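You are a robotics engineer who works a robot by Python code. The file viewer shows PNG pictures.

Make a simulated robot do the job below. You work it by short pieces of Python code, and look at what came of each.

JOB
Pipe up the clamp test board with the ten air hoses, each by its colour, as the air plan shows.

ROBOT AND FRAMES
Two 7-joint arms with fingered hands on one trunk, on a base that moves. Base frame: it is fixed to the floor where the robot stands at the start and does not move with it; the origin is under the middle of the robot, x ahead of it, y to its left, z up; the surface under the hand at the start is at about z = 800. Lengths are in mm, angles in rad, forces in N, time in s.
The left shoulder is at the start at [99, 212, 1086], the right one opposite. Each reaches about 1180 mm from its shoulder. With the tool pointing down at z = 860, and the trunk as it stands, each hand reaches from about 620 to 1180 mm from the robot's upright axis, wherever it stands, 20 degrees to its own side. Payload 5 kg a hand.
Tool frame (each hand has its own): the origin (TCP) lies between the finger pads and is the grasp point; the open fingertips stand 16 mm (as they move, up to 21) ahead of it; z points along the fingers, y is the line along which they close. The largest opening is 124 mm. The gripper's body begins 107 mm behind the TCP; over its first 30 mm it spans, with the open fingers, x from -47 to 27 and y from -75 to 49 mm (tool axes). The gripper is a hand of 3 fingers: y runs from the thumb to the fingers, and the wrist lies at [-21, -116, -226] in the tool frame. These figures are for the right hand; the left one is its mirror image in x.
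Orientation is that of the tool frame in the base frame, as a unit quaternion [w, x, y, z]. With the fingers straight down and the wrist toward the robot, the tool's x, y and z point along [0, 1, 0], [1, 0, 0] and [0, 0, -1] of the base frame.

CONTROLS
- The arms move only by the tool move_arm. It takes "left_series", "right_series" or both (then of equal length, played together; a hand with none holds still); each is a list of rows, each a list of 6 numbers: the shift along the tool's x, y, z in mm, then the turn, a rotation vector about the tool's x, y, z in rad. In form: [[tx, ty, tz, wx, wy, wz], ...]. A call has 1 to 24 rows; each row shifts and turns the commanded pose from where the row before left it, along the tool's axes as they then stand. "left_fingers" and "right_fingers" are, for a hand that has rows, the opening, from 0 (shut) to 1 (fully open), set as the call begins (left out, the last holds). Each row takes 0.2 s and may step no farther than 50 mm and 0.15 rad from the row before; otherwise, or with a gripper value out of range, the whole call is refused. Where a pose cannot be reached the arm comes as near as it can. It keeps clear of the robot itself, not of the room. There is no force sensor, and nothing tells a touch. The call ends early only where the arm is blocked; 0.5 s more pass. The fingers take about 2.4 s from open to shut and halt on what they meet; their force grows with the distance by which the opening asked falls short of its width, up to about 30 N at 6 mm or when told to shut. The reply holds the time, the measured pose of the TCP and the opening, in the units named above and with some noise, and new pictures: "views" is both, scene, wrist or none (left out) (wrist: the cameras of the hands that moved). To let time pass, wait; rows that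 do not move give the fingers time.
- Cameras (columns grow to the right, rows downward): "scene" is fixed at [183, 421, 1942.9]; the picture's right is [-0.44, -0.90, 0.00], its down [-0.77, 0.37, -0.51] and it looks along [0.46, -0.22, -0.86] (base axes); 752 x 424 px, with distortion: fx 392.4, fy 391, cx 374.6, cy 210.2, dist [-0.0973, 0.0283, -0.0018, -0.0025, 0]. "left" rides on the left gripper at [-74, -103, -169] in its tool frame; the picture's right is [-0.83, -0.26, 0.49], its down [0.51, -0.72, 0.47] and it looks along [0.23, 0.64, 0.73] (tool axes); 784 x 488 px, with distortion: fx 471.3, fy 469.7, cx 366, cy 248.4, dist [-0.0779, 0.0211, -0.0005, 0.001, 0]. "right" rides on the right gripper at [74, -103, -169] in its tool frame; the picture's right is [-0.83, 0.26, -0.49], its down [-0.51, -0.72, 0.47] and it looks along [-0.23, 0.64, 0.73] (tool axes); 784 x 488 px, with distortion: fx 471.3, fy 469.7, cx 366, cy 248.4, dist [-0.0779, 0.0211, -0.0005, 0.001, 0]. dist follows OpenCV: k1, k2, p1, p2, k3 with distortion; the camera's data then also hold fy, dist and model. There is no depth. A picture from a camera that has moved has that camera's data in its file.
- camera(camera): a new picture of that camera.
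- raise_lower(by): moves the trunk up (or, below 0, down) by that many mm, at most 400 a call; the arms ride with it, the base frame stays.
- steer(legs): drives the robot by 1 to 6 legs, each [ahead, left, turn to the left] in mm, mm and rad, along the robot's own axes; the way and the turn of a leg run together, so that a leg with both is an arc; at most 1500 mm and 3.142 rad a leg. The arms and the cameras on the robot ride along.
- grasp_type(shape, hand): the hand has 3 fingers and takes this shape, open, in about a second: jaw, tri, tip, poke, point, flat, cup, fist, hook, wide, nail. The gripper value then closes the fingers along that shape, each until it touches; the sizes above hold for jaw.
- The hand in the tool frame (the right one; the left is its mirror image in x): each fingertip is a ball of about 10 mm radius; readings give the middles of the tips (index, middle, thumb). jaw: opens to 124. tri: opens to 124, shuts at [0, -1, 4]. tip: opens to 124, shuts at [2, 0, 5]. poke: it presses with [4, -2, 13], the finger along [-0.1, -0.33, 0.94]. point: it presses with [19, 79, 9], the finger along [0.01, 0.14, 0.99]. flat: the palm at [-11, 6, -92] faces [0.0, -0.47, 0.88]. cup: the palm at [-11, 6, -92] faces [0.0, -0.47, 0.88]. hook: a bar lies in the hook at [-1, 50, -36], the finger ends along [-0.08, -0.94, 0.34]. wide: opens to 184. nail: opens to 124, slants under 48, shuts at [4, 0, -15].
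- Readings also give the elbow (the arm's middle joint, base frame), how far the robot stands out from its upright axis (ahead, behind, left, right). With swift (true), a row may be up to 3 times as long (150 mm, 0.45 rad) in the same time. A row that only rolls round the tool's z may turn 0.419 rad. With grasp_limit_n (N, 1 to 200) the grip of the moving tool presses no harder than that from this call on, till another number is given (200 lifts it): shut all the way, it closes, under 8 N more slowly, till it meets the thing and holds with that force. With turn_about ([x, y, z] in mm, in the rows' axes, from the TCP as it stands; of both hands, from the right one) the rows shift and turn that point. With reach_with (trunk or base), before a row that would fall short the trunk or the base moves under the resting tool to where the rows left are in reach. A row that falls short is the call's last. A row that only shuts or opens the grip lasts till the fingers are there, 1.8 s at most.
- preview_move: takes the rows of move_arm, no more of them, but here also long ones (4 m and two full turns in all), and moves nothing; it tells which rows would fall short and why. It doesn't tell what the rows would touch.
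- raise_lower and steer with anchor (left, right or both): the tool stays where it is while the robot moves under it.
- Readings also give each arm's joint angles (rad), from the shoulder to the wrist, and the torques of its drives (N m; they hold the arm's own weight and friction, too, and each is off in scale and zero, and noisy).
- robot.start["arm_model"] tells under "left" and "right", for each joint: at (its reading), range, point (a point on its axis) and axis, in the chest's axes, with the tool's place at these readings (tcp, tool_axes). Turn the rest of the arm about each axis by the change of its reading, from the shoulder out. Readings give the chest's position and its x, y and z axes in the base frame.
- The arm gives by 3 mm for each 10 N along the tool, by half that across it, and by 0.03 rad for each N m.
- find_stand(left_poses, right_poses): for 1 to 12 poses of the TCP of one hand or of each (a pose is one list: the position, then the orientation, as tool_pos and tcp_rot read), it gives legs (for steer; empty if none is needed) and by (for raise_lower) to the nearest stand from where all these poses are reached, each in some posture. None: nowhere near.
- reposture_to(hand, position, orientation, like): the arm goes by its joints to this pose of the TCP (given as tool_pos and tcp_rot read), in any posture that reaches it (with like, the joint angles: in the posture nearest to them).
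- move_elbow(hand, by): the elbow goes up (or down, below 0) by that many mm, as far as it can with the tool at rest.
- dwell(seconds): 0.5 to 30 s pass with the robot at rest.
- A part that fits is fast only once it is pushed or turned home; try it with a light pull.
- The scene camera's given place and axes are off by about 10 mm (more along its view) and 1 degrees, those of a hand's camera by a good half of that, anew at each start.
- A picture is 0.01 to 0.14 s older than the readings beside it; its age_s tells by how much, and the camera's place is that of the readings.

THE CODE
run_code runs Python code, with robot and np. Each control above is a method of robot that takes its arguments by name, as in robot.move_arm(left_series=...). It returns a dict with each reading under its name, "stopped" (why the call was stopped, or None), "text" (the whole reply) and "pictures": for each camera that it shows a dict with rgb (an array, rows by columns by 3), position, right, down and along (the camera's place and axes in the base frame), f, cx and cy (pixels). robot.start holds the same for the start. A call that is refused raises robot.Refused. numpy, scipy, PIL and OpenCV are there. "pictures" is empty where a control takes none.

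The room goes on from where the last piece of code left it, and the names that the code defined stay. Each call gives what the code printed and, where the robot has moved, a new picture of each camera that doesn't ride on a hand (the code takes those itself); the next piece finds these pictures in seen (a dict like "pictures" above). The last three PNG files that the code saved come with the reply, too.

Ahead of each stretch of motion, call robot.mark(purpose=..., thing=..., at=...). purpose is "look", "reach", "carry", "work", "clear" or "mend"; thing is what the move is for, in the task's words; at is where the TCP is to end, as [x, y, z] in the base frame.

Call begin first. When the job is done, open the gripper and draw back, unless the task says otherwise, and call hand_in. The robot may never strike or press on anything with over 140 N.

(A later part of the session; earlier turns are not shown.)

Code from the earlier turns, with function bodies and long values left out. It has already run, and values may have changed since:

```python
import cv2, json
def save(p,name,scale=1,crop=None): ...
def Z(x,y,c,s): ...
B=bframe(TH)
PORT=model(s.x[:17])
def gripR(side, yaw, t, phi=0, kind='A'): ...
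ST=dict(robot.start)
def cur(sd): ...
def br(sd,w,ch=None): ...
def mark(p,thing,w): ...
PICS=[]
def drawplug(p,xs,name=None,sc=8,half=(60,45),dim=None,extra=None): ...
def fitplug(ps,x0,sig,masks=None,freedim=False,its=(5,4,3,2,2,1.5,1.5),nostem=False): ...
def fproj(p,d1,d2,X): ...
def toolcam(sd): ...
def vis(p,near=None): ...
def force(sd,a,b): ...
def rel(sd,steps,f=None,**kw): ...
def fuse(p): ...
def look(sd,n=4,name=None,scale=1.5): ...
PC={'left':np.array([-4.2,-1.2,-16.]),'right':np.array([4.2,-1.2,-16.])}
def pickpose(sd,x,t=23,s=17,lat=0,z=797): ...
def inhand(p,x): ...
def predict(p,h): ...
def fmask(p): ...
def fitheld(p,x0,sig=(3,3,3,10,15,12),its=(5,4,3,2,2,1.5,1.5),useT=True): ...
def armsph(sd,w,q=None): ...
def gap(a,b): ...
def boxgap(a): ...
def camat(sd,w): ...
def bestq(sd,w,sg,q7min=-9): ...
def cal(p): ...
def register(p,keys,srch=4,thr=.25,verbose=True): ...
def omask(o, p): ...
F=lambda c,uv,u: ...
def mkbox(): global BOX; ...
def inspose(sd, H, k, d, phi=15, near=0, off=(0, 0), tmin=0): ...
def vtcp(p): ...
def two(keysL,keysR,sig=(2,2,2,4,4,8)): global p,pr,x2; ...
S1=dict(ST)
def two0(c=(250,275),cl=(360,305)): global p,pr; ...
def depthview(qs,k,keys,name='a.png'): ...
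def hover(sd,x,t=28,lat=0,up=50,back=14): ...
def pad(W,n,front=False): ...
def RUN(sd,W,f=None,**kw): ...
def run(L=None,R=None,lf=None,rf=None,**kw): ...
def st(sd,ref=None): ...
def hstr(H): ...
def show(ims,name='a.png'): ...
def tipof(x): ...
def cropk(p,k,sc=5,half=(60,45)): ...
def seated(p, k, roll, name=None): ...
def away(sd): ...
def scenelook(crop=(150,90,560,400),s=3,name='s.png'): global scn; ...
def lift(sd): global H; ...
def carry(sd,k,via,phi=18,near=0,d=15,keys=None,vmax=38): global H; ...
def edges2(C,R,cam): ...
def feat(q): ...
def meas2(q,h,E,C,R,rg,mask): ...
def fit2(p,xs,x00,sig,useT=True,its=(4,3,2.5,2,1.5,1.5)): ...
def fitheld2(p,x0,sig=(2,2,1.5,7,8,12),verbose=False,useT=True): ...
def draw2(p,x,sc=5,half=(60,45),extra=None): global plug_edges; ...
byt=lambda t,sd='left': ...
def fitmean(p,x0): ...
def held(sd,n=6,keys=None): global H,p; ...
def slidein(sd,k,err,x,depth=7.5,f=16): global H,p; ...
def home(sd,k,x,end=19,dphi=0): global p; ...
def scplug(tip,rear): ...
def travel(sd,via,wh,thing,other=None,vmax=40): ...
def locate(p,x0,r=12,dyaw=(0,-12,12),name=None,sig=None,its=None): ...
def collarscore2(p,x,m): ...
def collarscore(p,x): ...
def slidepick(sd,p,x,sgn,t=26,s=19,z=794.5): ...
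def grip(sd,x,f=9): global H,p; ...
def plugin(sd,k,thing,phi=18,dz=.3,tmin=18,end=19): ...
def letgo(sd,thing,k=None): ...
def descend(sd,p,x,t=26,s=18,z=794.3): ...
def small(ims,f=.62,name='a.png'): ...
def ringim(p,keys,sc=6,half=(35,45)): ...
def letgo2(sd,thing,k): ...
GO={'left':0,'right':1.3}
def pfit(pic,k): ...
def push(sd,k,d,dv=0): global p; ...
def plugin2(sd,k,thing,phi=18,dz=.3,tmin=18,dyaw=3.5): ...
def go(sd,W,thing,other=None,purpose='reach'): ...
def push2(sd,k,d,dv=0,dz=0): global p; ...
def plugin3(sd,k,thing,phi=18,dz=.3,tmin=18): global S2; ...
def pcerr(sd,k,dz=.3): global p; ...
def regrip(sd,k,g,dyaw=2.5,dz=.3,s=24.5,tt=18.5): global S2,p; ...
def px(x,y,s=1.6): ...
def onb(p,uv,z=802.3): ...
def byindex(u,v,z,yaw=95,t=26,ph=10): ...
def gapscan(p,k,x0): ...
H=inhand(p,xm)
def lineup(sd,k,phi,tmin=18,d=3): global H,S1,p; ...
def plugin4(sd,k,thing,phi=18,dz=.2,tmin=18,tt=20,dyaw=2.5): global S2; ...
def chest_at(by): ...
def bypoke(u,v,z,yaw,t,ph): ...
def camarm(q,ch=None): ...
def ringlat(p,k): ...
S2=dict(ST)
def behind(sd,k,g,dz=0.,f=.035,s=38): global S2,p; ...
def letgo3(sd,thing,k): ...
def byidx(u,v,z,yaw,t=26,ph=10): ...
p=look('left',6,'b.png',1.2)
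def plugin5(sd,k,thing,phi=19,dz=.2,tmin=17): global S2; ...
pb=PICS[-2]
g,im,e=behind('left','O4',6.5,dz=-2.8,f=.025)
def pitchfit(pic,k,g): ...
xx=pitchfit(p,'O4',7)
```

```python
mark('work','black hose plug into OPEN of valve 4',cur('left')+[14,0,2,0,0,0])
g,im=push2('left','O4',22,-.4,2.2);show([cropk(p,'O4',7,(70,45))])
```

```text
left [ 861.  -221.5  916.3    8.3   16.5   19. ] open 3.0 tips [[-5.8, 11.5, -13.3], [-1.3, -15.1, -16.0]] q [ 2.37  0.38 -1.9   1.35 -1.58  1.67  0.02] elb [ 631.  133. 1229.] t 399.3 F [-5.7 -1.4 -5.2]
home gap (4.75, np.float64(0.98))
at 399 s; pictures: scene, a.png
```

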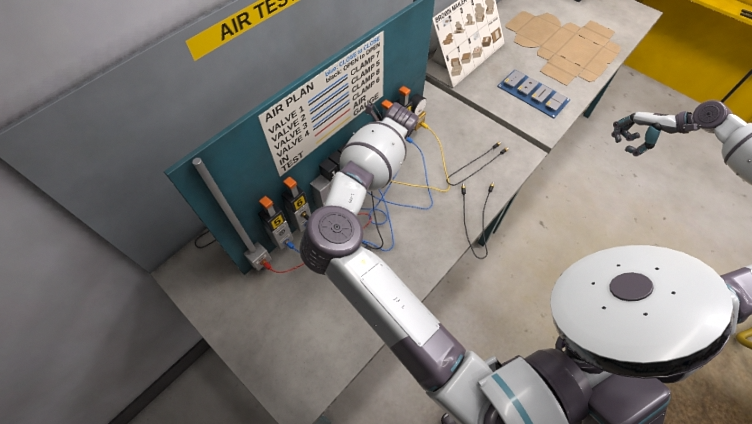

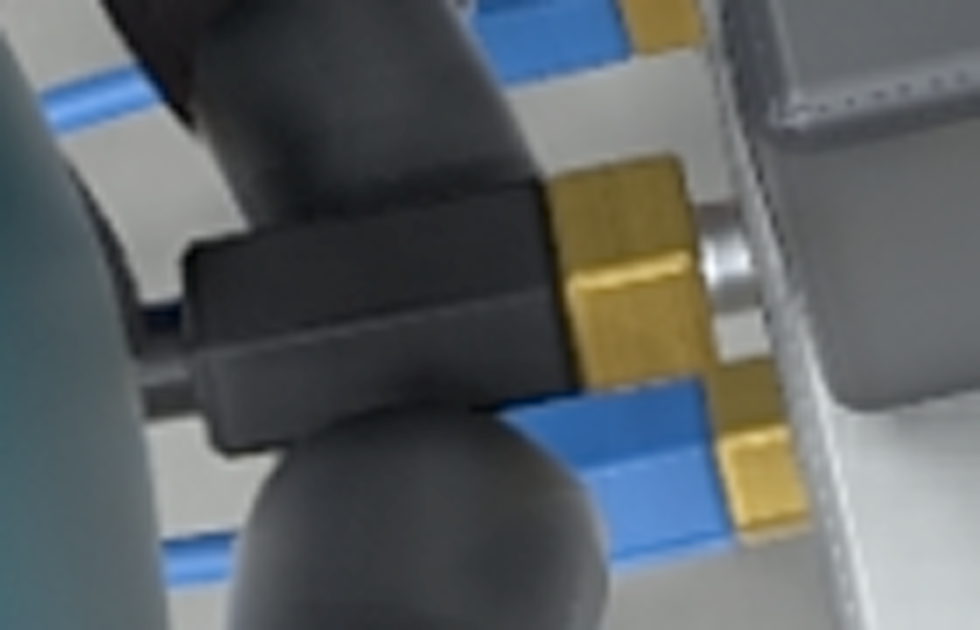

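```python
mark('mend','black hose plug into OPEN of valve 4',cur('left')+[-19,0,3,0,0,0])
g,im,e=behind('left','O4',4.8,dz=.2,f=.035);show([im])
```

```text
shift [-18.8   1.4   2.8] load [1.5 0.2 1.3]
before closing [-0.8  0.1  0.5]
left [ 841.4 -221.8  918.6    8.4   16.5   19.1] open 2.8 tips [[-7.5, 9.1, -15.9], [-3.1, -11.7, -17.2]] q [ 2.4   0.39 -1.92  1.42 -1.56  1.67  0.06] elb [ 632.  140. 1235.] t 401.8 F [-3.3 -0.4 -0. ]
gap (5.125, np.float64(0.86)) pc to axis [43.7  1.3  0.2]
at 402 s; pictures: scene, a.png
```

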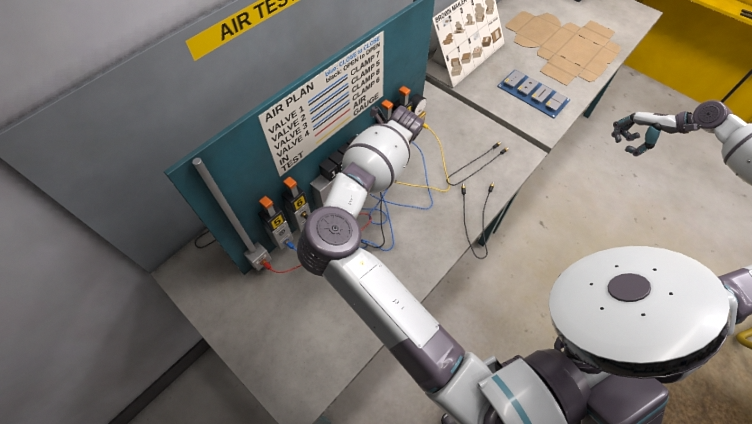

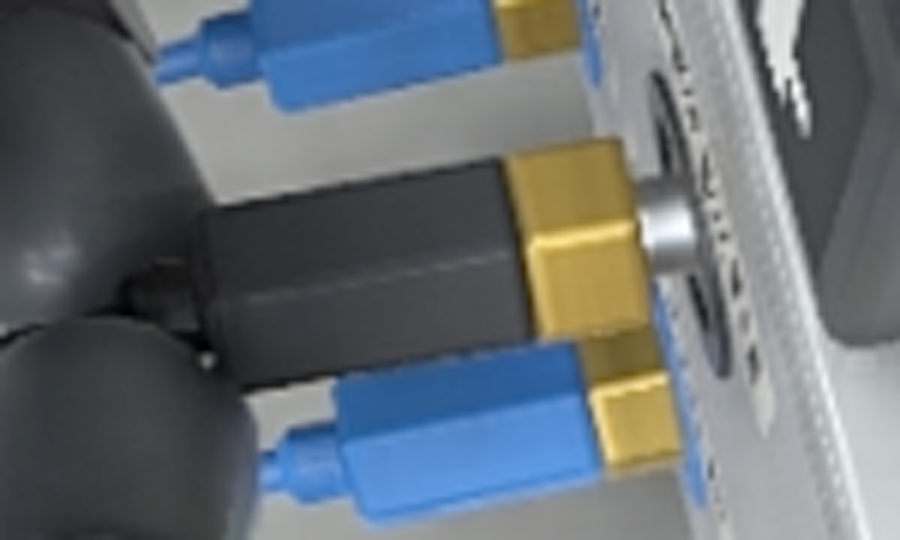

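```python
mark('work','black hose plug into OPEN of valve 4',cur('left')+[12,0,0,0,0,0])
g,im=push2('left','O4',20,0,.4);show([cropk(p,'O4',7,(70,45))])
```

```text
left [ 856.2 -221.3  920.2    8.1   16.9   19.1] open 3.4 tips [[-4.7, 12.9, -13.3], [3.3, -13.8, -17.6]] q [ 2.4   0.38 -1.92  1.37 -1.57  1.67  0.03] elb [ 630.  137. 1233.] t 403.6 F [-18.1  -1.2  -2.2]
home gap (1.625, np.float64(0.85))
at 404 s; pictures: scene, a.png
```

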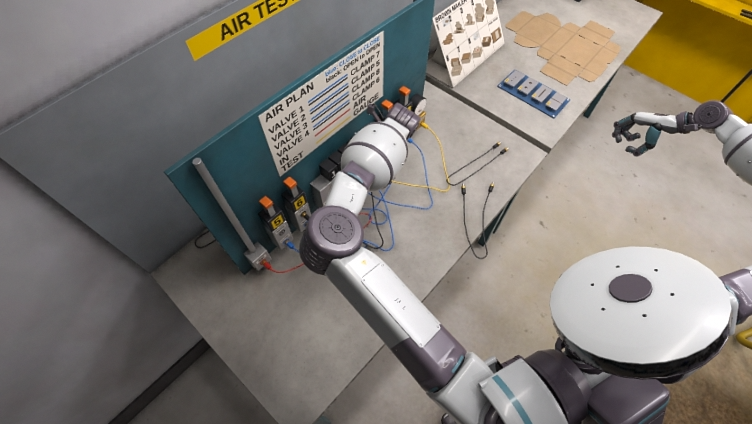

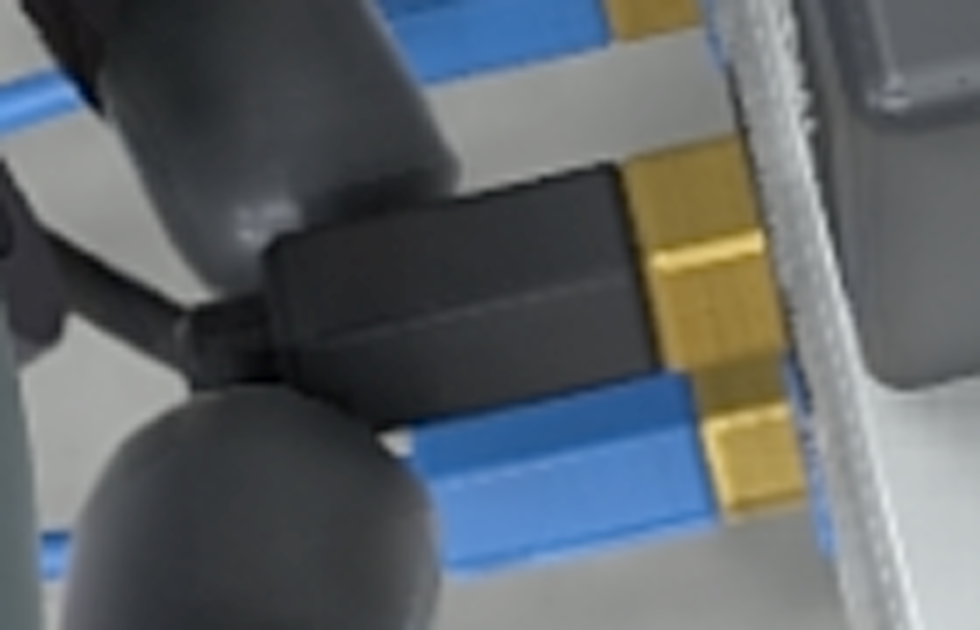

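```python
print([gapscan(p,k,B.T@PORT[k]) for k in('C3','C2')])
q=letgo3('left','black hose plug in OPEN of valve 4','O4');print([gapscan(q,k,B.T@PORT[k]) for k in('C3','C2')]);show([cropk(q,'O4',7,(70,60))])
scenelook((410,110,530,280),6,'s.png')
```

```text
[(0.875, np.float64(1.0)), (1.05, np.float64(0.99))]
pull [ 2.8 -1.5 -1.1] open 24.6 released gap (1.375, np.float64(0.86))
[(0.875, np.float64(1.0)), (0.875, np.float64(0.99))]
at 406 s; pictures: scene, a.png, s.png
```

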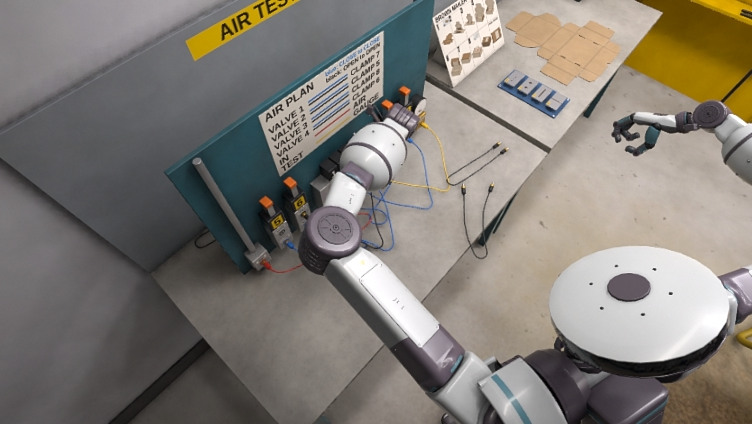

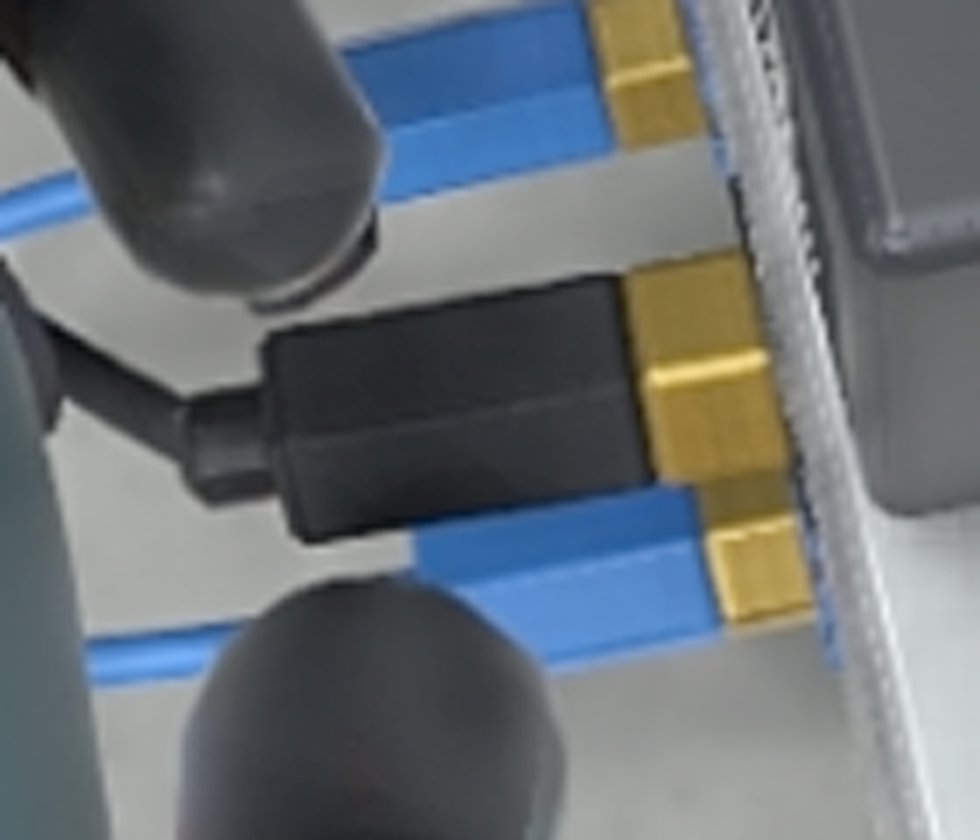

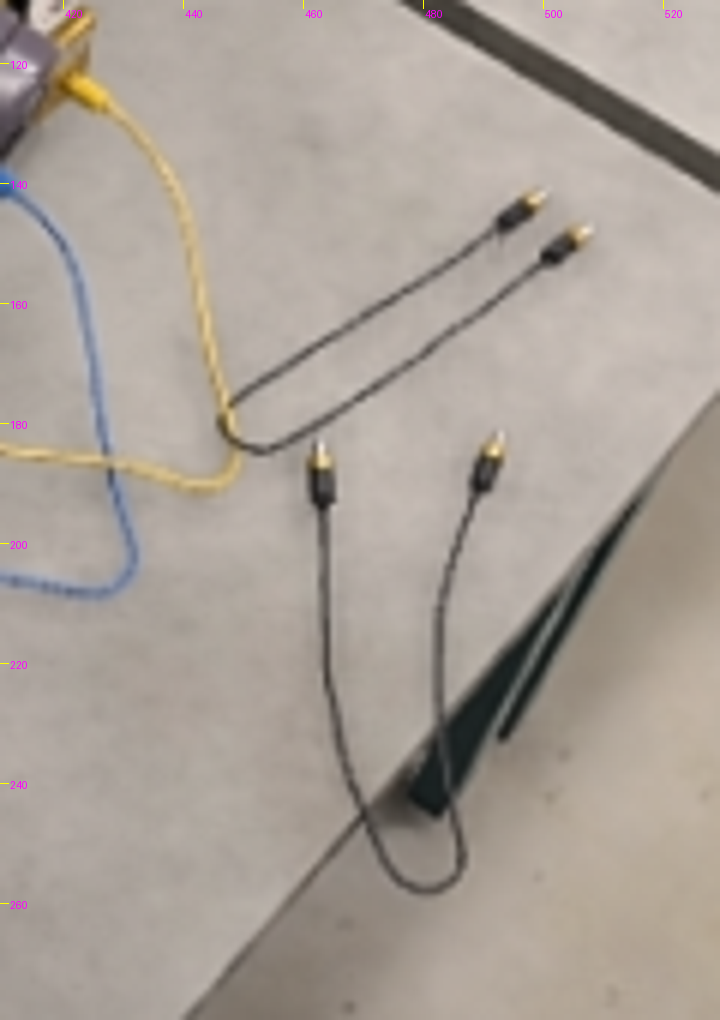

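```python
c=(410,110);k2u=scplug(Z(547,192,c,6),Z(500,224,c,6));k2l=scplug(Z(593,227,c,6),Z(543,260,c,6));print(k2u.round(1),k2l.round(1))
wh=hover('left',k2l,26);print(wh.round(),br('left',wh),br('left',pickpose('left',k2l,26,s=19,lat=-20,z=794.5)))
travel('left',[[730,-330,1010,-25,23,10],[640,-580,950,-85,26,0]],wh,'plug of the black hose for valve 3 and clamp 8',vmax=42)
p=look('left',6,'b.png',1.3);xu=locate(p,k2u,12);x=locate(p,k2l,12);show([drawplug(p,[x,xu],sc=5,half=(80,80))])
```

```text
[ 632.1 -708.9  805.4 -100.3    0.     0. ] [ 594.7 -703.4  805.4 -101.6    0.     0. ]
[ 601. -677.  844. -102.   26.    0.]  | 0.27 [ 2.  -0.1 -1.6  1.2  0.7 -1.2  1.9] ez 928..1284 | 0.27 [ 2.  -0.1 -1.6  1.2 -2.4  1.2 -1.3] ez 928..1284  | 0.24 [ 1.9 -0.2 -1.6  1.2  0.6 -1.2  1.9] ez 931..1236 | 0.24 [ 1.9 -0.2 -1.6  1.2 -2.5  1.2 -1.2] ez 931..1236
19 (np.float64(23.8), 'row', 0, 'sph', 3, 'box', 2) 220 every row is in reach
left [ 600.5 -676.7  844.6 -101.8   25.9   -0.1] open 25.2 tips [[-3.8, 22.1, -13.8], [-3.1, -23.4, -15.3]] q [ 2.03 -0.14 -1.66  1.23 -2.38  1.12 -1.23] elb [ 554. -101. 1089.] t 409.8
plug [ 630.7 -709.9  805.4  -99.4    0.1    0.7] (0.32, 57, 73) collar 0.92
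plug [ 593.6 -705.7  805.4  -99.4    0.1    0.2] (0.23, 47, 73) collar 0.96
at 410 s; pictures: scene, b.png, a.png
```

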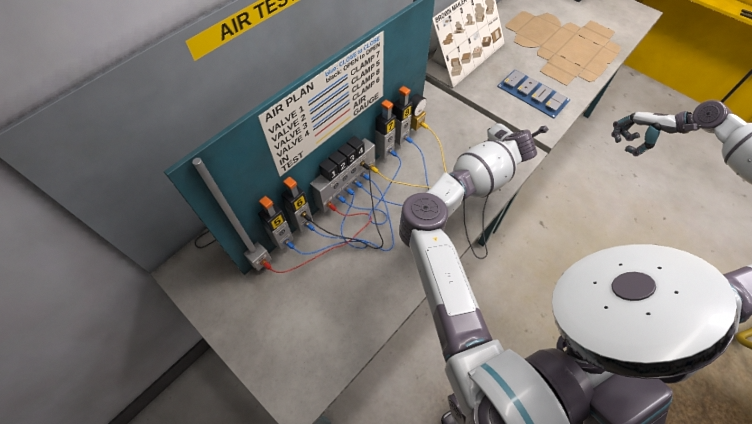

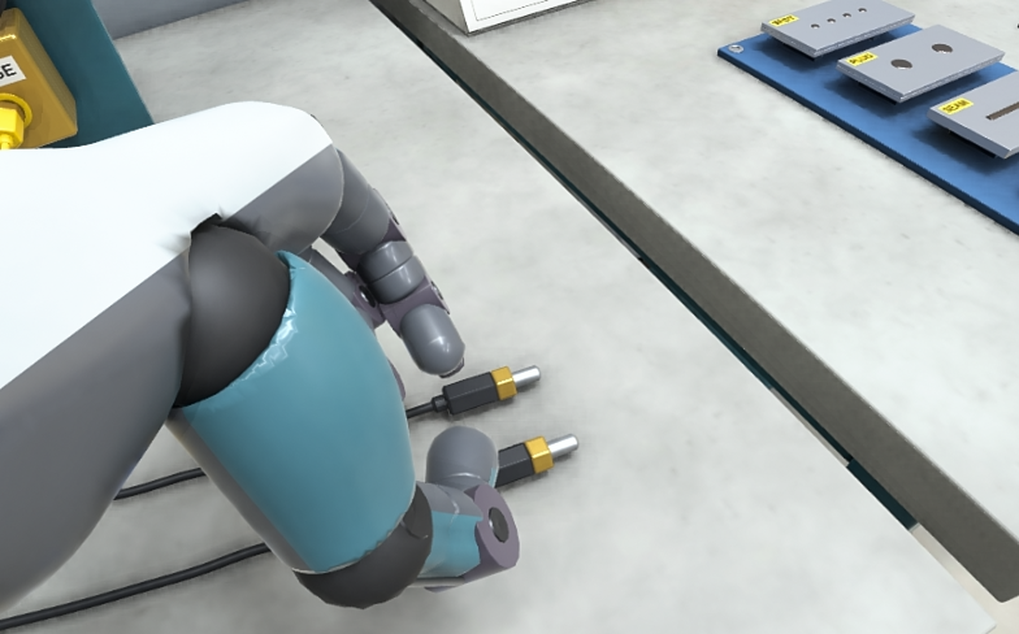

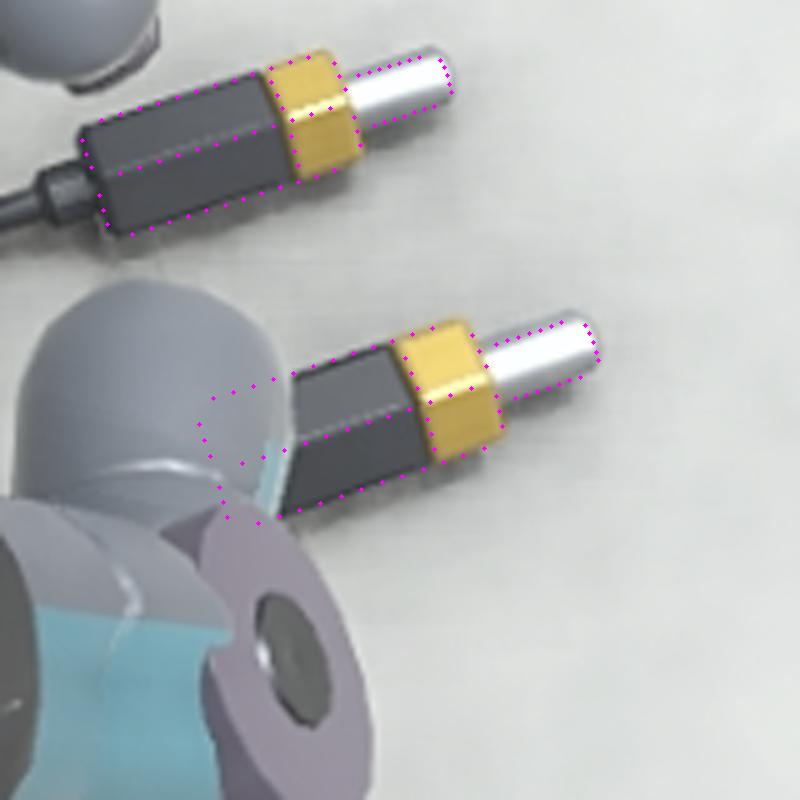

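```python
mark('reach','plug of the black hose for valve 3',pickpose('left',x,26,s=18,lat=-20,z=794.5))
q,x1,im,off=slidepick('left',p,x,-1,z=794.3)
if abs(off[3])<1.6 and abs(off[0])<3.5:
    i1=grip('left',x1);mark('carry','black hose to OPEN of valve 3',inspose('left',H,'O3',15,24,tmin=18));i2=lift('left');show([im,i1,i2])
else: show([im])
```

```text
clear (np.float64(5.7), 'row', 0, 'sph', 5, 'box', 0)
left [ 576.  -690.2  795.5 -103.5   26.2   -0.3] open 23.7 tips [[-5.4, 21.5, -13.9], [-3.2, -22.9, -17.2]] q [ 1.93 -0.17 -1.64  1.2  -2.48  1.1  -1.24] elb [ 541. -113. 1043.] t 411.7 F [ 1.4 -0.2  3. ]
plug [ 577.8 -701.9  805.4 -107.9    0.1    0.6] (0.44, 51, 73) collar 1.0
off along,lat,yaw,z [-3.1  5.9 -4.5  1.1]
left [ 576.3 -689.8  795.4 -103.3   26.2   -0.1] open 7.3 tips [[-6.3, 12.0, -14.3], [-2.4, -16.5, -16.6]] q [ 1.93 -0.17 -1.64  1.2  -2.48  1.1  -1.24] elb [ 538. -110. 1041.] t 413.4
gripped [ 569.9 -699.4  805.4 -110.2    0.1   -3.7] (0.4, 38, 73) H [-14.7  -4.2  -4. ] t 25.9 yaw -6.9
left [ 576.8 -686.7  818.6 -103.4   26.2   -0.2] open 5.1 tips [[-6.0, 11.2, -14.1], [-2.5, -16.6, -15.5]] q [ 1.96 -0.16 -1.62  1.22 -2.46  1.12 -1.25] elb [ 547. -107. 1053.] t 414.4
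held [ 571.4 -698.5  827.5 -108.6    5.8   -6.3] z/pitch 828.0/8.4, 827.0/3.3 sc 0.68 d [15.2 17.1] H [-14.5  -2.9  -2.6] t 20.3 yaw -5.1
at 414 s; pictures: scene, a.png
```

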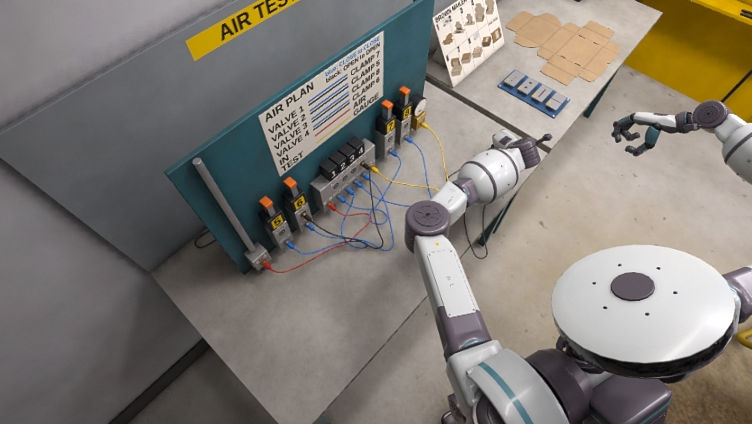

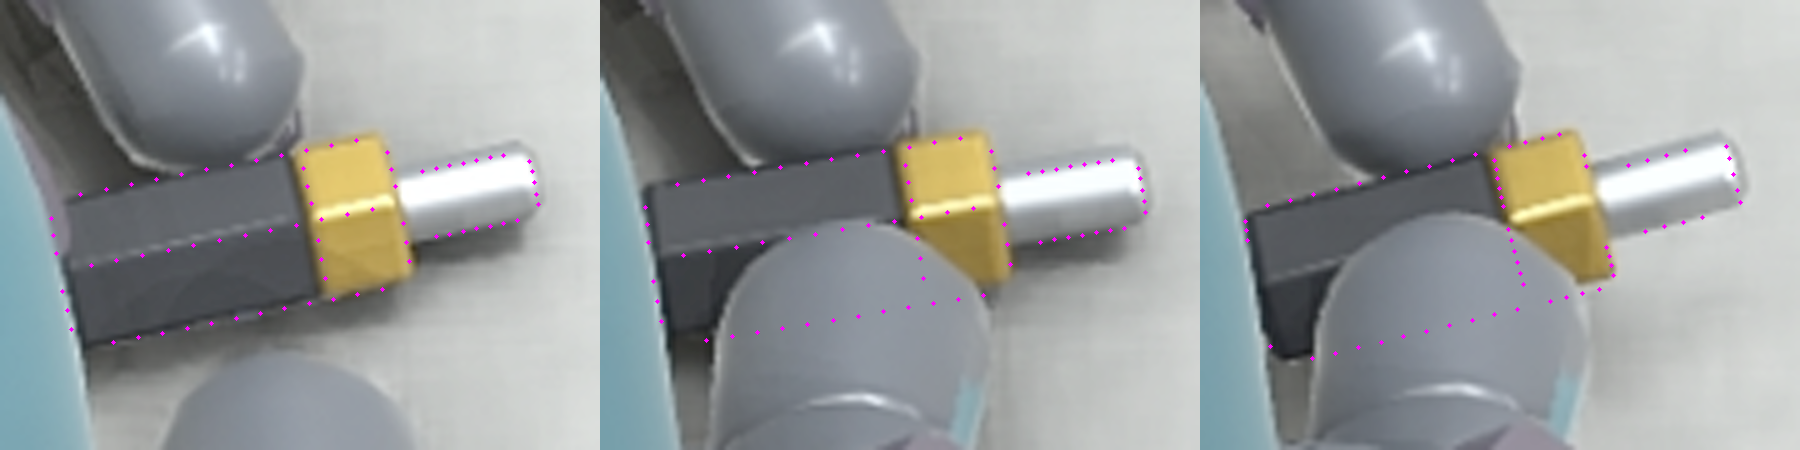

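```python
x,im=carry('left','O3',[[595,-670,920,-98,26,0],[700,-520,1030,-55,24,8],[745,-240,1015,-8,21,20]],phi=24,near=0,vmax=38)
save(p,'b.png',1.3);show([im])
```

```text
22 (np.float64(35.4), 'row', 19, 'sph', 8, 'box', 3) 200 every row is in reach
left [ 844.4 -179.5  926.6    5.8   17.9   23.7] open 3.5 tips [[-6.2, 10.3, -14.1], [-2.0, -16.5, -17.0]] q [ 2.31  0.54 -1.78  1.55 -1.7   1.67  0.05] elb [ 633.  209. 1214.] t 419.2
held [ 857.7 -176.5  936.7    7.1    2.4  -23.6] z/pitch 937.2/5.5, 936.3/-0.7 sc 0.79 d [14.2 16.7] H [-15.7  -2.2  -4.9] t 15.2 yaw 0.3
tip [ 869.7 -175.   937.2] port [ 883.5 -177.   934.2]
at 419 s; pictures: scene, b.png, a.png
```

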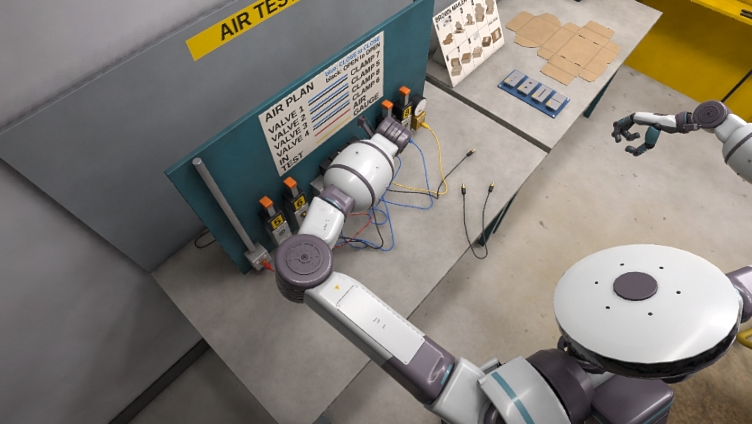

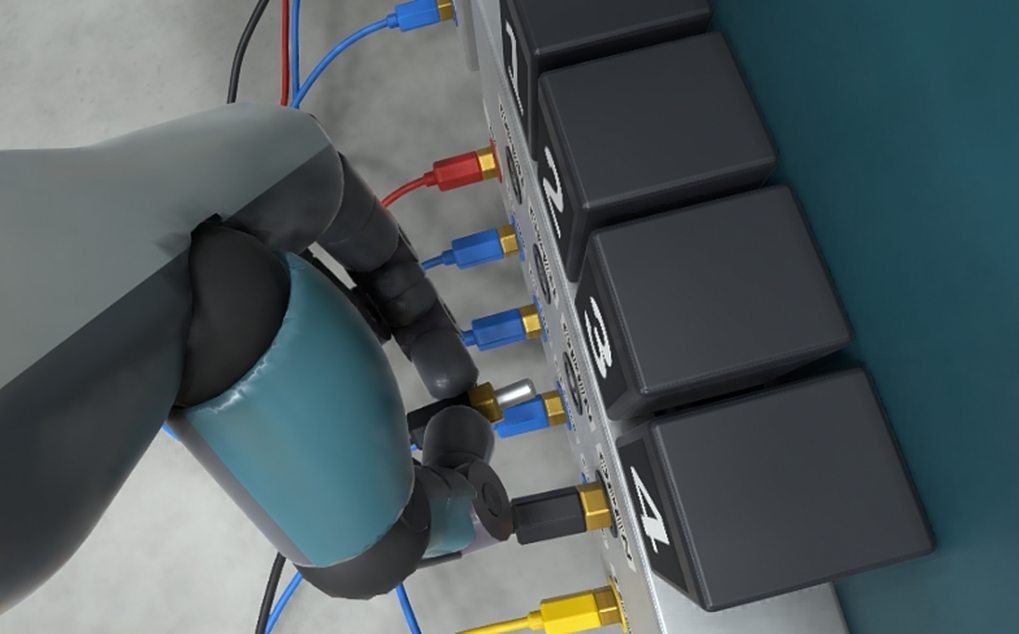

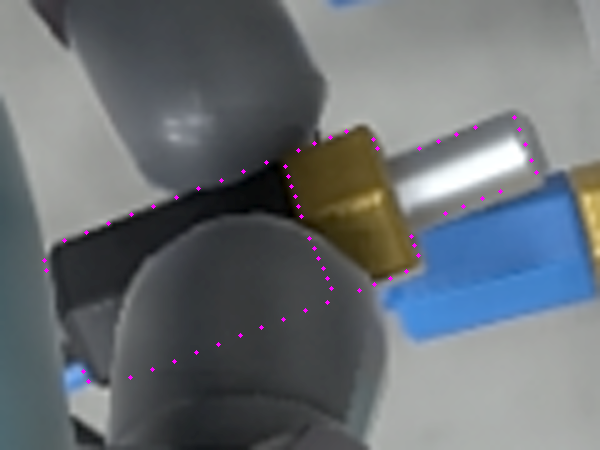

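```python
import linecache
def regrip(sd,k,g,dyaw=2.5,dz=.3,s=24.5,tt=18.5):
    global p,S2
    sg=1 if sd=='left' else -1
    pp,RR=vtcp(p);pc=B.T@(pp+RR@PC[sd]);P5=B.T@PORT[k];F=force(sd,S2,ST)[0];back=np.clip(-F[0]*.27,0,8);pc[0]+=back
    o=B.T@ringlat(p,k)[0]
    w=vis(p,0);w2=w.copy();w2[3]=sg*dyaw;w2[4]=max(w[4],tt)
    tgt=np.r_[P5[0]-g-s,P5[1]+o[1]-1.2*sg,P5[2]+dz];d=np.r_[tgt-pc-B.T@(gripR(sd,*w2[3:])-gripR(sd,*w[3:]))@PC[sd],(w2-w)[3:]];d[2]+=.7;print('shift',d.round(1))
    b=np.r_[back+.5,0,0,0,0,0]
    rel(sd,[-b,(d+b)*[.5,.4,.4,.4,.4,.4],(d+b)*[.5,.6,.6,.6,.6,.6]],.15,grasp_limit_n=200)
    p=look(sd,4);pp,RR=vtcp(p);e=tgt-B.T@(pp+RR@PC[sd]);print('before closing',e.round(1));e[0]=0 if abs(e[0])<2.5 else e[0];e[1:]*=.7*(np.abs(e[1:])>.9)
    if np.abs(e).max()>2.2: rel(sd,[e]);e=0*e
    S2=dict(ST);rel(sd,[e]+[[0,0,0]]*(2 if e.any() else 0),.025);st(sd,S2);p=look(sd,6);g=gapscan(p,k,P5);xx=pfit(p,k)
    pp,RR=vtcp(p);e=P5+o+[0,0,.3]-B.T@(pp+RR@PC[sd]);print('pc to axis',e.round(1))
    return g,cropk(p,k),xx,e
def plugin6(sd,k,thing,phi=19,dz=.2,tmin=17,tt=20,dyaw=3.5):
    global S2
    mark('work',thing,inspose(sd,H,k,-8,phi,tmin=tmin))
    err,i0,x=lineup(sd,k,phi,tmin);err[1:]*=.9;err[2]+=dz
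    if np.abs(err[1:]).max()>2.7: show([i0]);raise RuntimeError('line-up doubtful')
    x,i1=slidein(sd,k,err,x,7.8);g=(B.T@PORT[k])[0]-x[0]
    if g>8.5: show([i0,i1]);raise RuntimeError('not entered')
    S2=dict(S1);g,i2,xx,e=regrip(sd,k,g,dyaw,-.2,tt=tt,s=23.5)
    if g[0]>9.5 or g[1]<.35 or ST[sd+'_opening']<7.5 or abs(e[2])>2.2: show([i0,i1,i2]);raise RuntimeError('regrip doubtful')
    g,i3=push2(sd,k,g[0]+11,np.clip((e[1]-2.4)*.8,-2.3,.3),np.clip(e[2]*.6,-1,1))
    show([cv2.resize(i,None,fx=.65,fy=.65,interpolation=cv2.INTER_AREA) for i in [i0,i1,i2,i3]])
plugin6('left','O3','black hose plug into OPEN of valve 3',phi=24,tmin=18)
```

```text
clear (np.float64(9.0), 'row', 0, 'sph', 2, 'box', 2)
left [ 855.1 -180.4  925.2   -0.2   18.3   24.1] open 3.5 tips [[-5.8, 11.0, -13.3], [-2.0, -16.5, -17.0]] q [ 2.31  0.56 -1.78  1.56 -1.73  1.63 -0.06] elb [ 632.  220. 1212.] t 420.3
ring [0.  0.5 0.1] 0.19 21.5 tip [ 880.1 -178.5  936.1] pred [ 880.3 -178.1  936. ] to go [ 3.4  2.  -1.8] 0.65
left [ 864.4 -179.3  924.6   -0.4   18.2   24.1] open 3.6 tips [[-5.9, 10.5, -14.5], [-2.2, -16.6, -16.9]] q [ 2.3   0.56 -1.78  1.53 -1.74  1.62 -0.08] elb [ 631.  216. 1210.] t 421.6 F [-6.5  0.4 -0. ]
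gap 9.0 0.73 slip -2.8
Traceback (most recent call last):
  File "code206", line 27, in <module>
    plugin6('left','O3','black hose plug into OPEN of valve 3',phi=24,tmin=18)
    ~~~~~~~^^^^^^^^^^^^^^^^^^^^^^^^^^^^^^^^^^^^^^^^^^^^^^^^^^^^^^^^^^^^^^^^^^^
  File "code206", line 22, in plugin6
    if g>8.5: show([i0,i1]);raise RuntimeError('not entered')
                            ^^^^^^^^^^^^^^^^^^^^^^^^^^^^^^^^^
RuntimeError: not entered
at 422 s; pictures: scene, a.png
```

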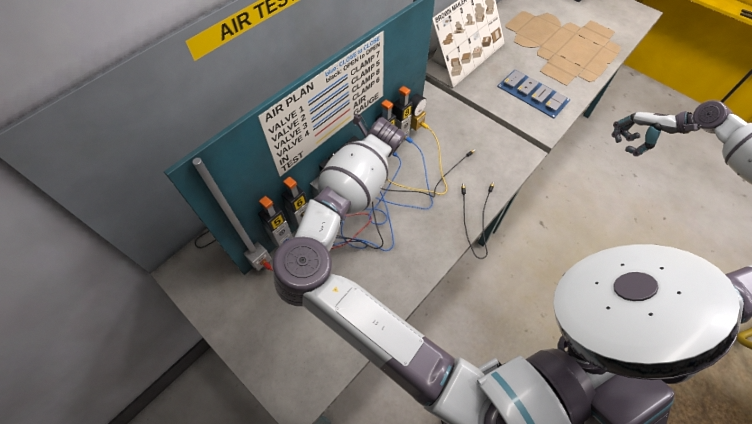

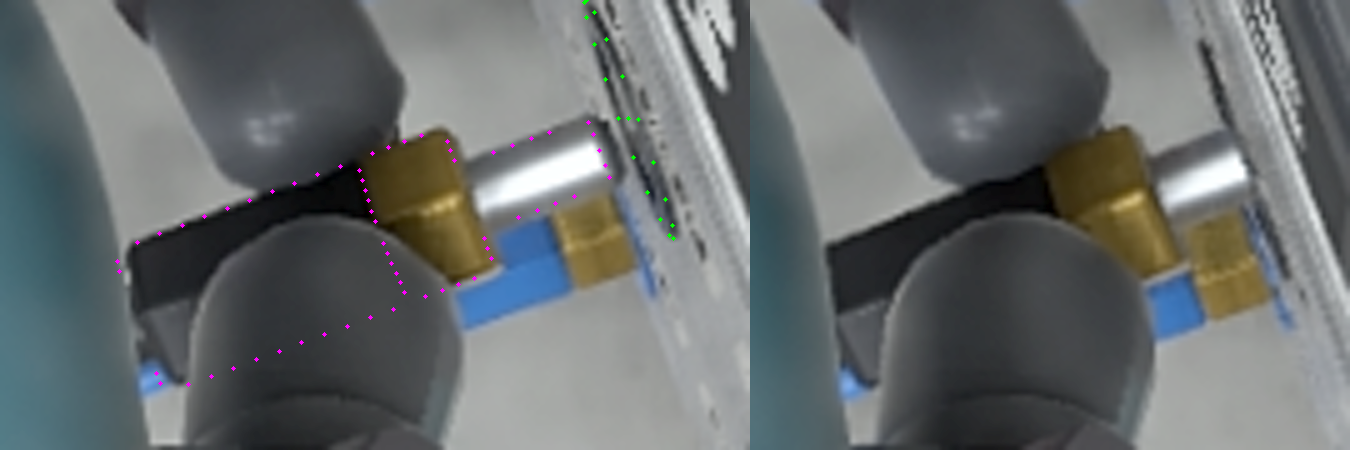

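```python
rel('left',[[0,.6,-.5],[.5,.5,-.5],[1.2,0,0],[1,0,0]]);st('left',S1);p=look('left',6);print(gapscan(p,'O3',B.T@PORT['O3']),gapscan(p,'C2',B.T@PORT['C2']),ringlat(p,'O3'));show([cropk(p,'O3',7,(70,45))])
```

```text
left [ 866.4 -178.9  924.1   -0.6   18.4   24.1] open 3.4 tips [[-5.9, 10.5, -14.5], [-1.2, -16.2, -16.9]] q [ 2.3   0.56 -1.78  1.52 -1.74  1.62 -0.08] elb [ 631.  216. 1210.] t 422.7 F [-9.5 -1.3  0.4]
(7.5, np.float64(0.74)) (1.125, np.float64(1.0)) (array([ 0.136, -0.346, -0.051]), 0.19, 22.75)
at 423 s; pictures: scene, a.png
```

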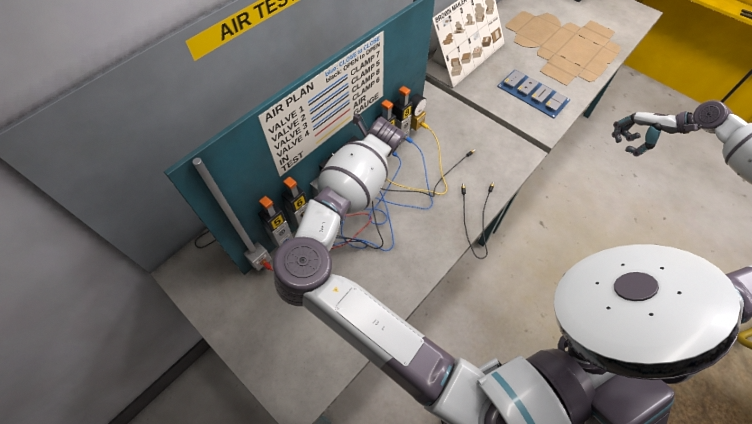

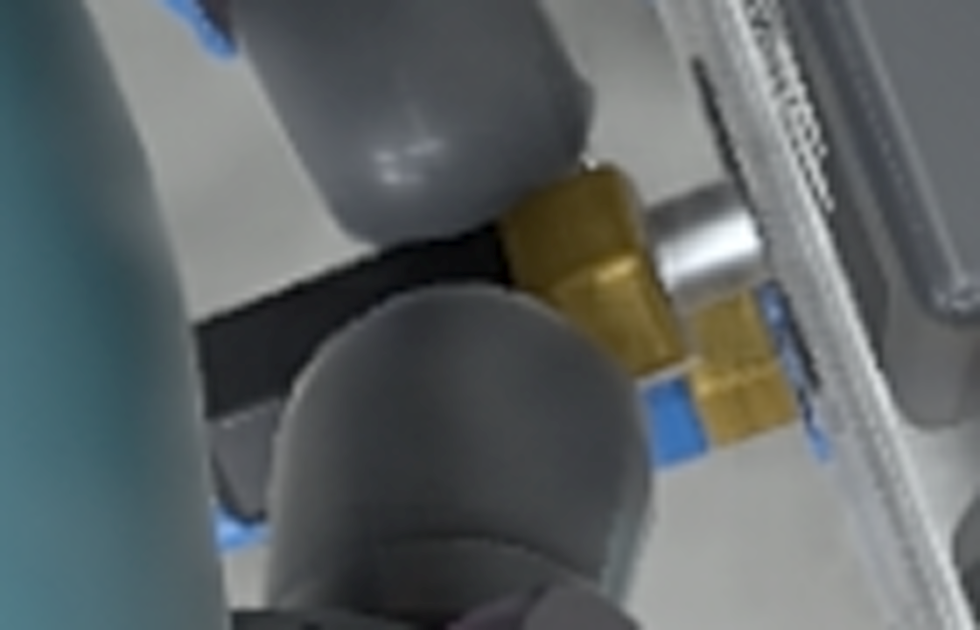

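```python
S2=dict(S1);g,i2,xx,e=regrip('left','O3',7.3,3.5,-.2,tt=20,s=23);show([cropk(p,'O3',7,(70,45))])
```

```text
shift [-12.7  -5.7  -3.7   4.1   1.7   0. ]
before closing [-0.6 -2.1  0.2]
left [ 856.6 -184.4  919.3    3.6   19.6   23.9] open 10.7 tips [[-6.7, 12.6, -14.5], [-3.0, -15.2, -17.2]] q [ 2.3   0.54 -1.78  1.54 -1.74  1.65  0.03] elb [ 632.  208. 1204.] t 425.0 F [ 0.   0.5 -1.1]
gap 8.0 plug [ 876.4 -176.6  935.1    2.     2.9  -20.9] (0.45, 35, 73) tips [[856.2, -165.7, 928.4], [853.4, -190.8, 940.9]]
pc to axis [29.8  0.8  0.7]
at 425 s; pictures: scene, a.png
```

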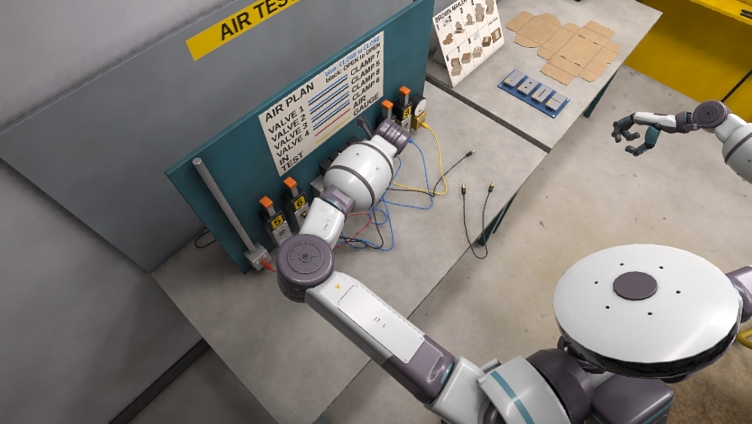

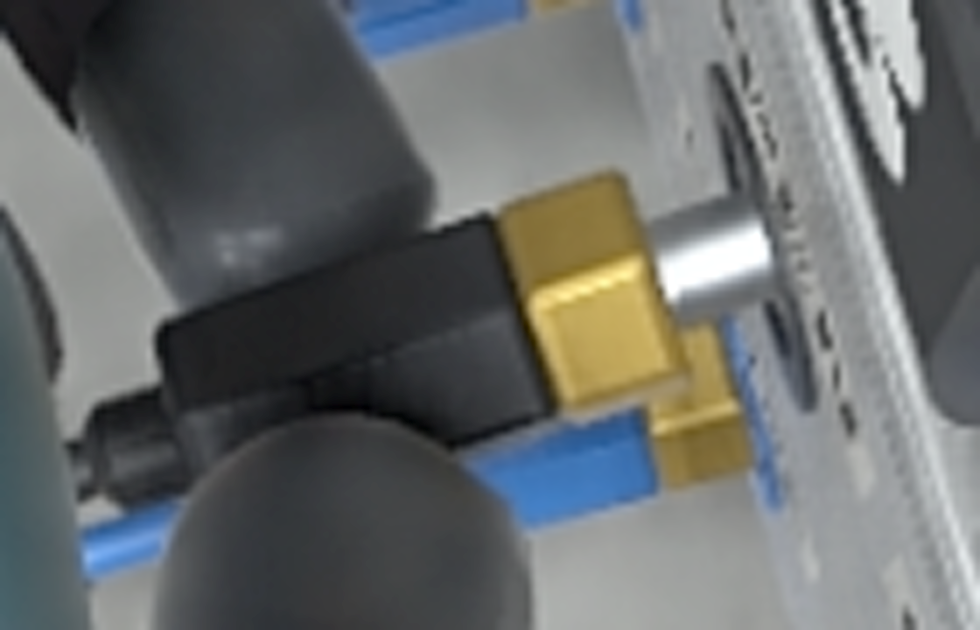

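```python
def push3(sd,k,d,dv=0,dz=0):
    global p
    rel(sd,[[d*f,dv*h,dz*j] for f,h,j in zip((.08,.2,.23,.2,.16,.13),(.15,.3,.3,.15,.1,0),(.6,.4,0,0,0,0))]);st(sd,S2);p=look(sd,6);g=gapscan(p,k,B.T@PORT[k]);print('home gap',g);return g,cropk(p,k)
g,im=push3('left','O3',7.5+11,-1.6,.4);print(gapscan(p,'C2',B.T@PORT['C2']));show([cropk(p,'O3',7,(70,45))])
```

```text
left [ 865.5 -185.   919.8    3.8   19.8   24.1] open 8.3 tips [[-5.7, 13.4, -14.6], [-2.1, -12.4, -20.0]] q [ 2.29  0.52 -1.78  1.5  -1.74  1.64  0.01] elb [ 634.  205. 1206.] t 426.4 F [-22.2   3.8  -4.9]
home gap (0.25, np.float64(0.82))
(0.625, np.float64(0.99))
at 426 s; pictures: scene, a.png
```

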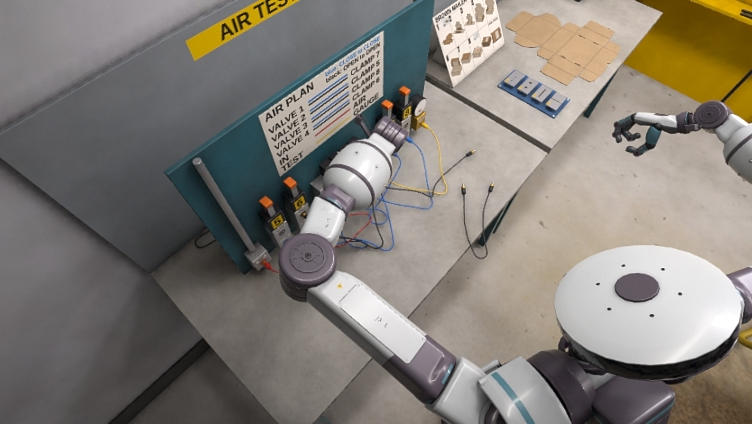

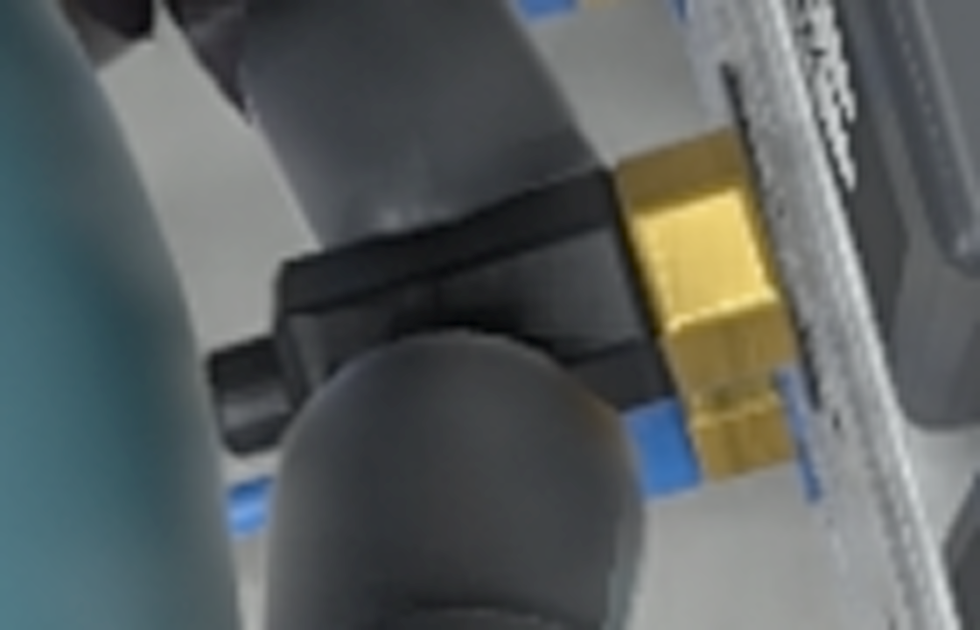

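```python
q=letgo2('left','black hose plug in OPEN of valve 3','O3')
scenelook((400,120,500,220),10,'s.png')
```

```text
pull [2.3 1.4 1.5] open 26.1 released gap (0.5, np.float64(0.87))
at 429 s; pictures: scene, s.png
```

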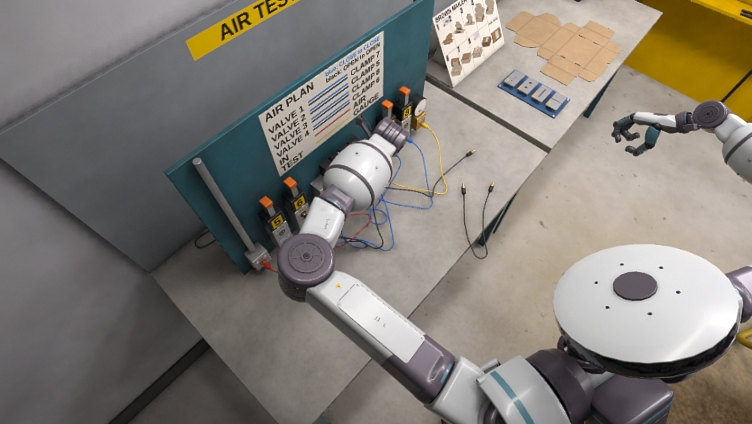

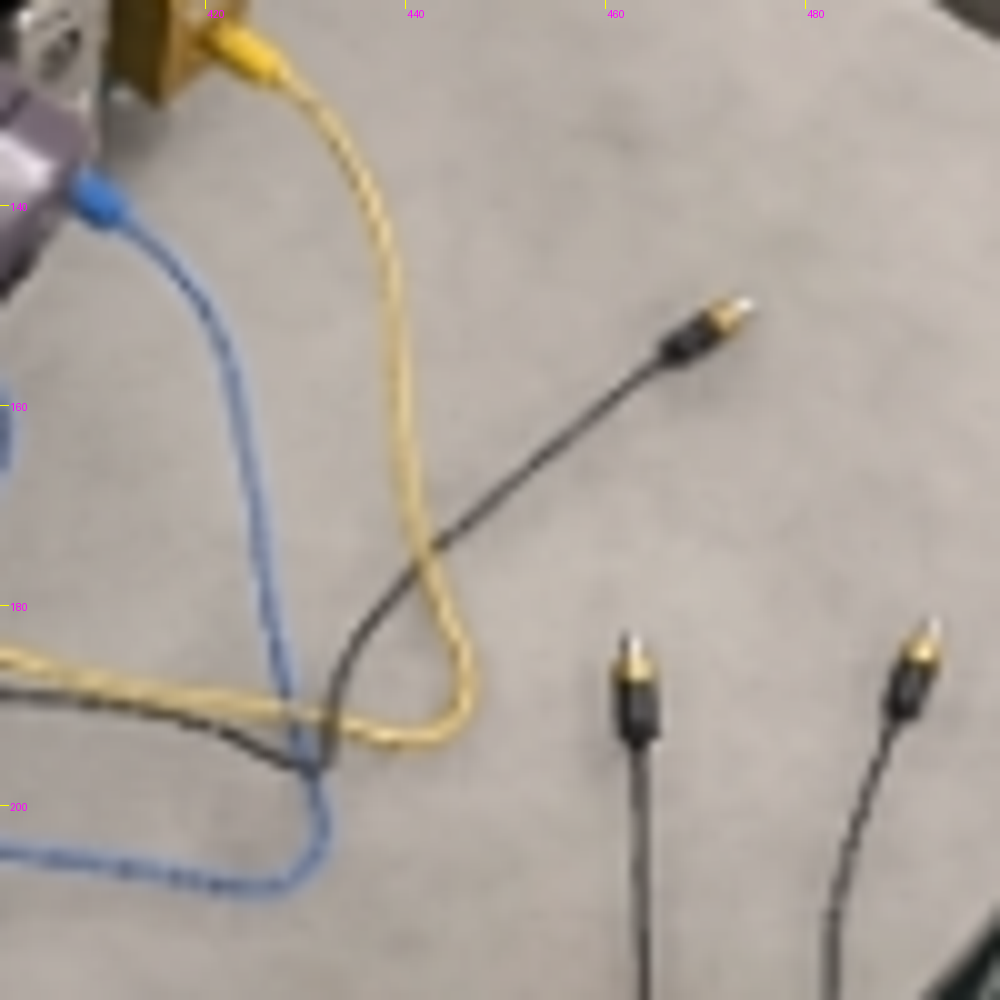

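```python
c=(400,120);k2u=scplug(Z(752,300,c,10),Z(666,357,c,10));print(k2u.round(1))
wh=hover('left',k2u,26)
travel('left',[[745,-300,1015,-22,23,12],[690,-520,960,-82,26,0]],wh,'loose plug of the black hose from valve 3',vmax=42)
p=look('left',6,'b.png',1.2);x=locate(p,k2u,12);im=drawplug(p,[x],sc=5,half=(60,45))
mark('reach','loose plug of the black hose from valve 3',pickpose('left',x,26,s=18,z=794.3))
descend('left',p,x);assert cur('left')[2]<796.8
i1=grip('left',x);mark('carry','black hose from valve 3 to OPEN of clamp 8',inspose('left',H,'O8',15,22,tmin=18));i2=lift('left');show([im,i1,i2])
```

```text
[ 684.4 -606.1  805.4 -100.5    0.     0. ]
18 (np.float64(22.0), 'row', 0, 'sph', 3, 'box', 2) 349 every row is in reach
left [ 690.6 -577.1  843.2 -100.3   25.6   -0.1] open 25.1 tips [[-4.6, 21.8, -13.9], [-3.1, -23.2, -16.4]] q [ 2.22  0.05 -1.92  1.38 -2.22  0.92 -1.11] elb [ 604.  -21. 1171.] t 432.9
plug [ 683.2 -606.8  805.4 -100.6    0.1    0.2] (0.24, 46, 73) collar 0.98
left [ 685.8 -591.8  796.7 -100.8   26.1    0.3] open 25.1 tips [[-4.6, 21.8, -13.9], [-3.2, -21.5, -16.2]] q [ 2.15  0.01 -1.95  1.3  -2.27  0.87 -1.09] elb [ 593.  -39. 1142.] t 434.1 F [ 1.6 -1.9 -0.1]
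left [ 685.8 -591.9  796.5 -100.8   26.1    0.3] open 8.4 tips [[-6.1, 11.9, -15.3], [-3.7, -17.8, -16.7]] q [ 2.15  0.01 -1.95  1.3  -2.27  0.87 -1.09] elb [ 593.  -39. 1142.] t 435.4
gripped [ 680.2 -606.7  805.4 -103.7    0.3   -1.4] (0.47, 32, 73) H [-17.7  -3.1  -2.1] t 25.8 yaw -3.0
left [ 686.5 -592.5  822.6 -100.8   26.1    0.3] open 5.5 tips [[-6.3, 11.8, -13.8], [-3.4, -17.2, -17.6]] q [ 2.18  0.02 -1.93  1.32 -2.24  0.89 -1.11] elb [ 598.  -36. 1155.] t 436.5
held [ 679.9 -606.4  831.9 -107.     5.5   -5.1] z/pitch 832.3/7.6, 831.5/3.4 sc 0.63 d [15.8 18. ] H [-17.6  -4.   -2.2] t 20.4 yaw -6.3
at 437 s; pictures: scene, b.png, a.png
```

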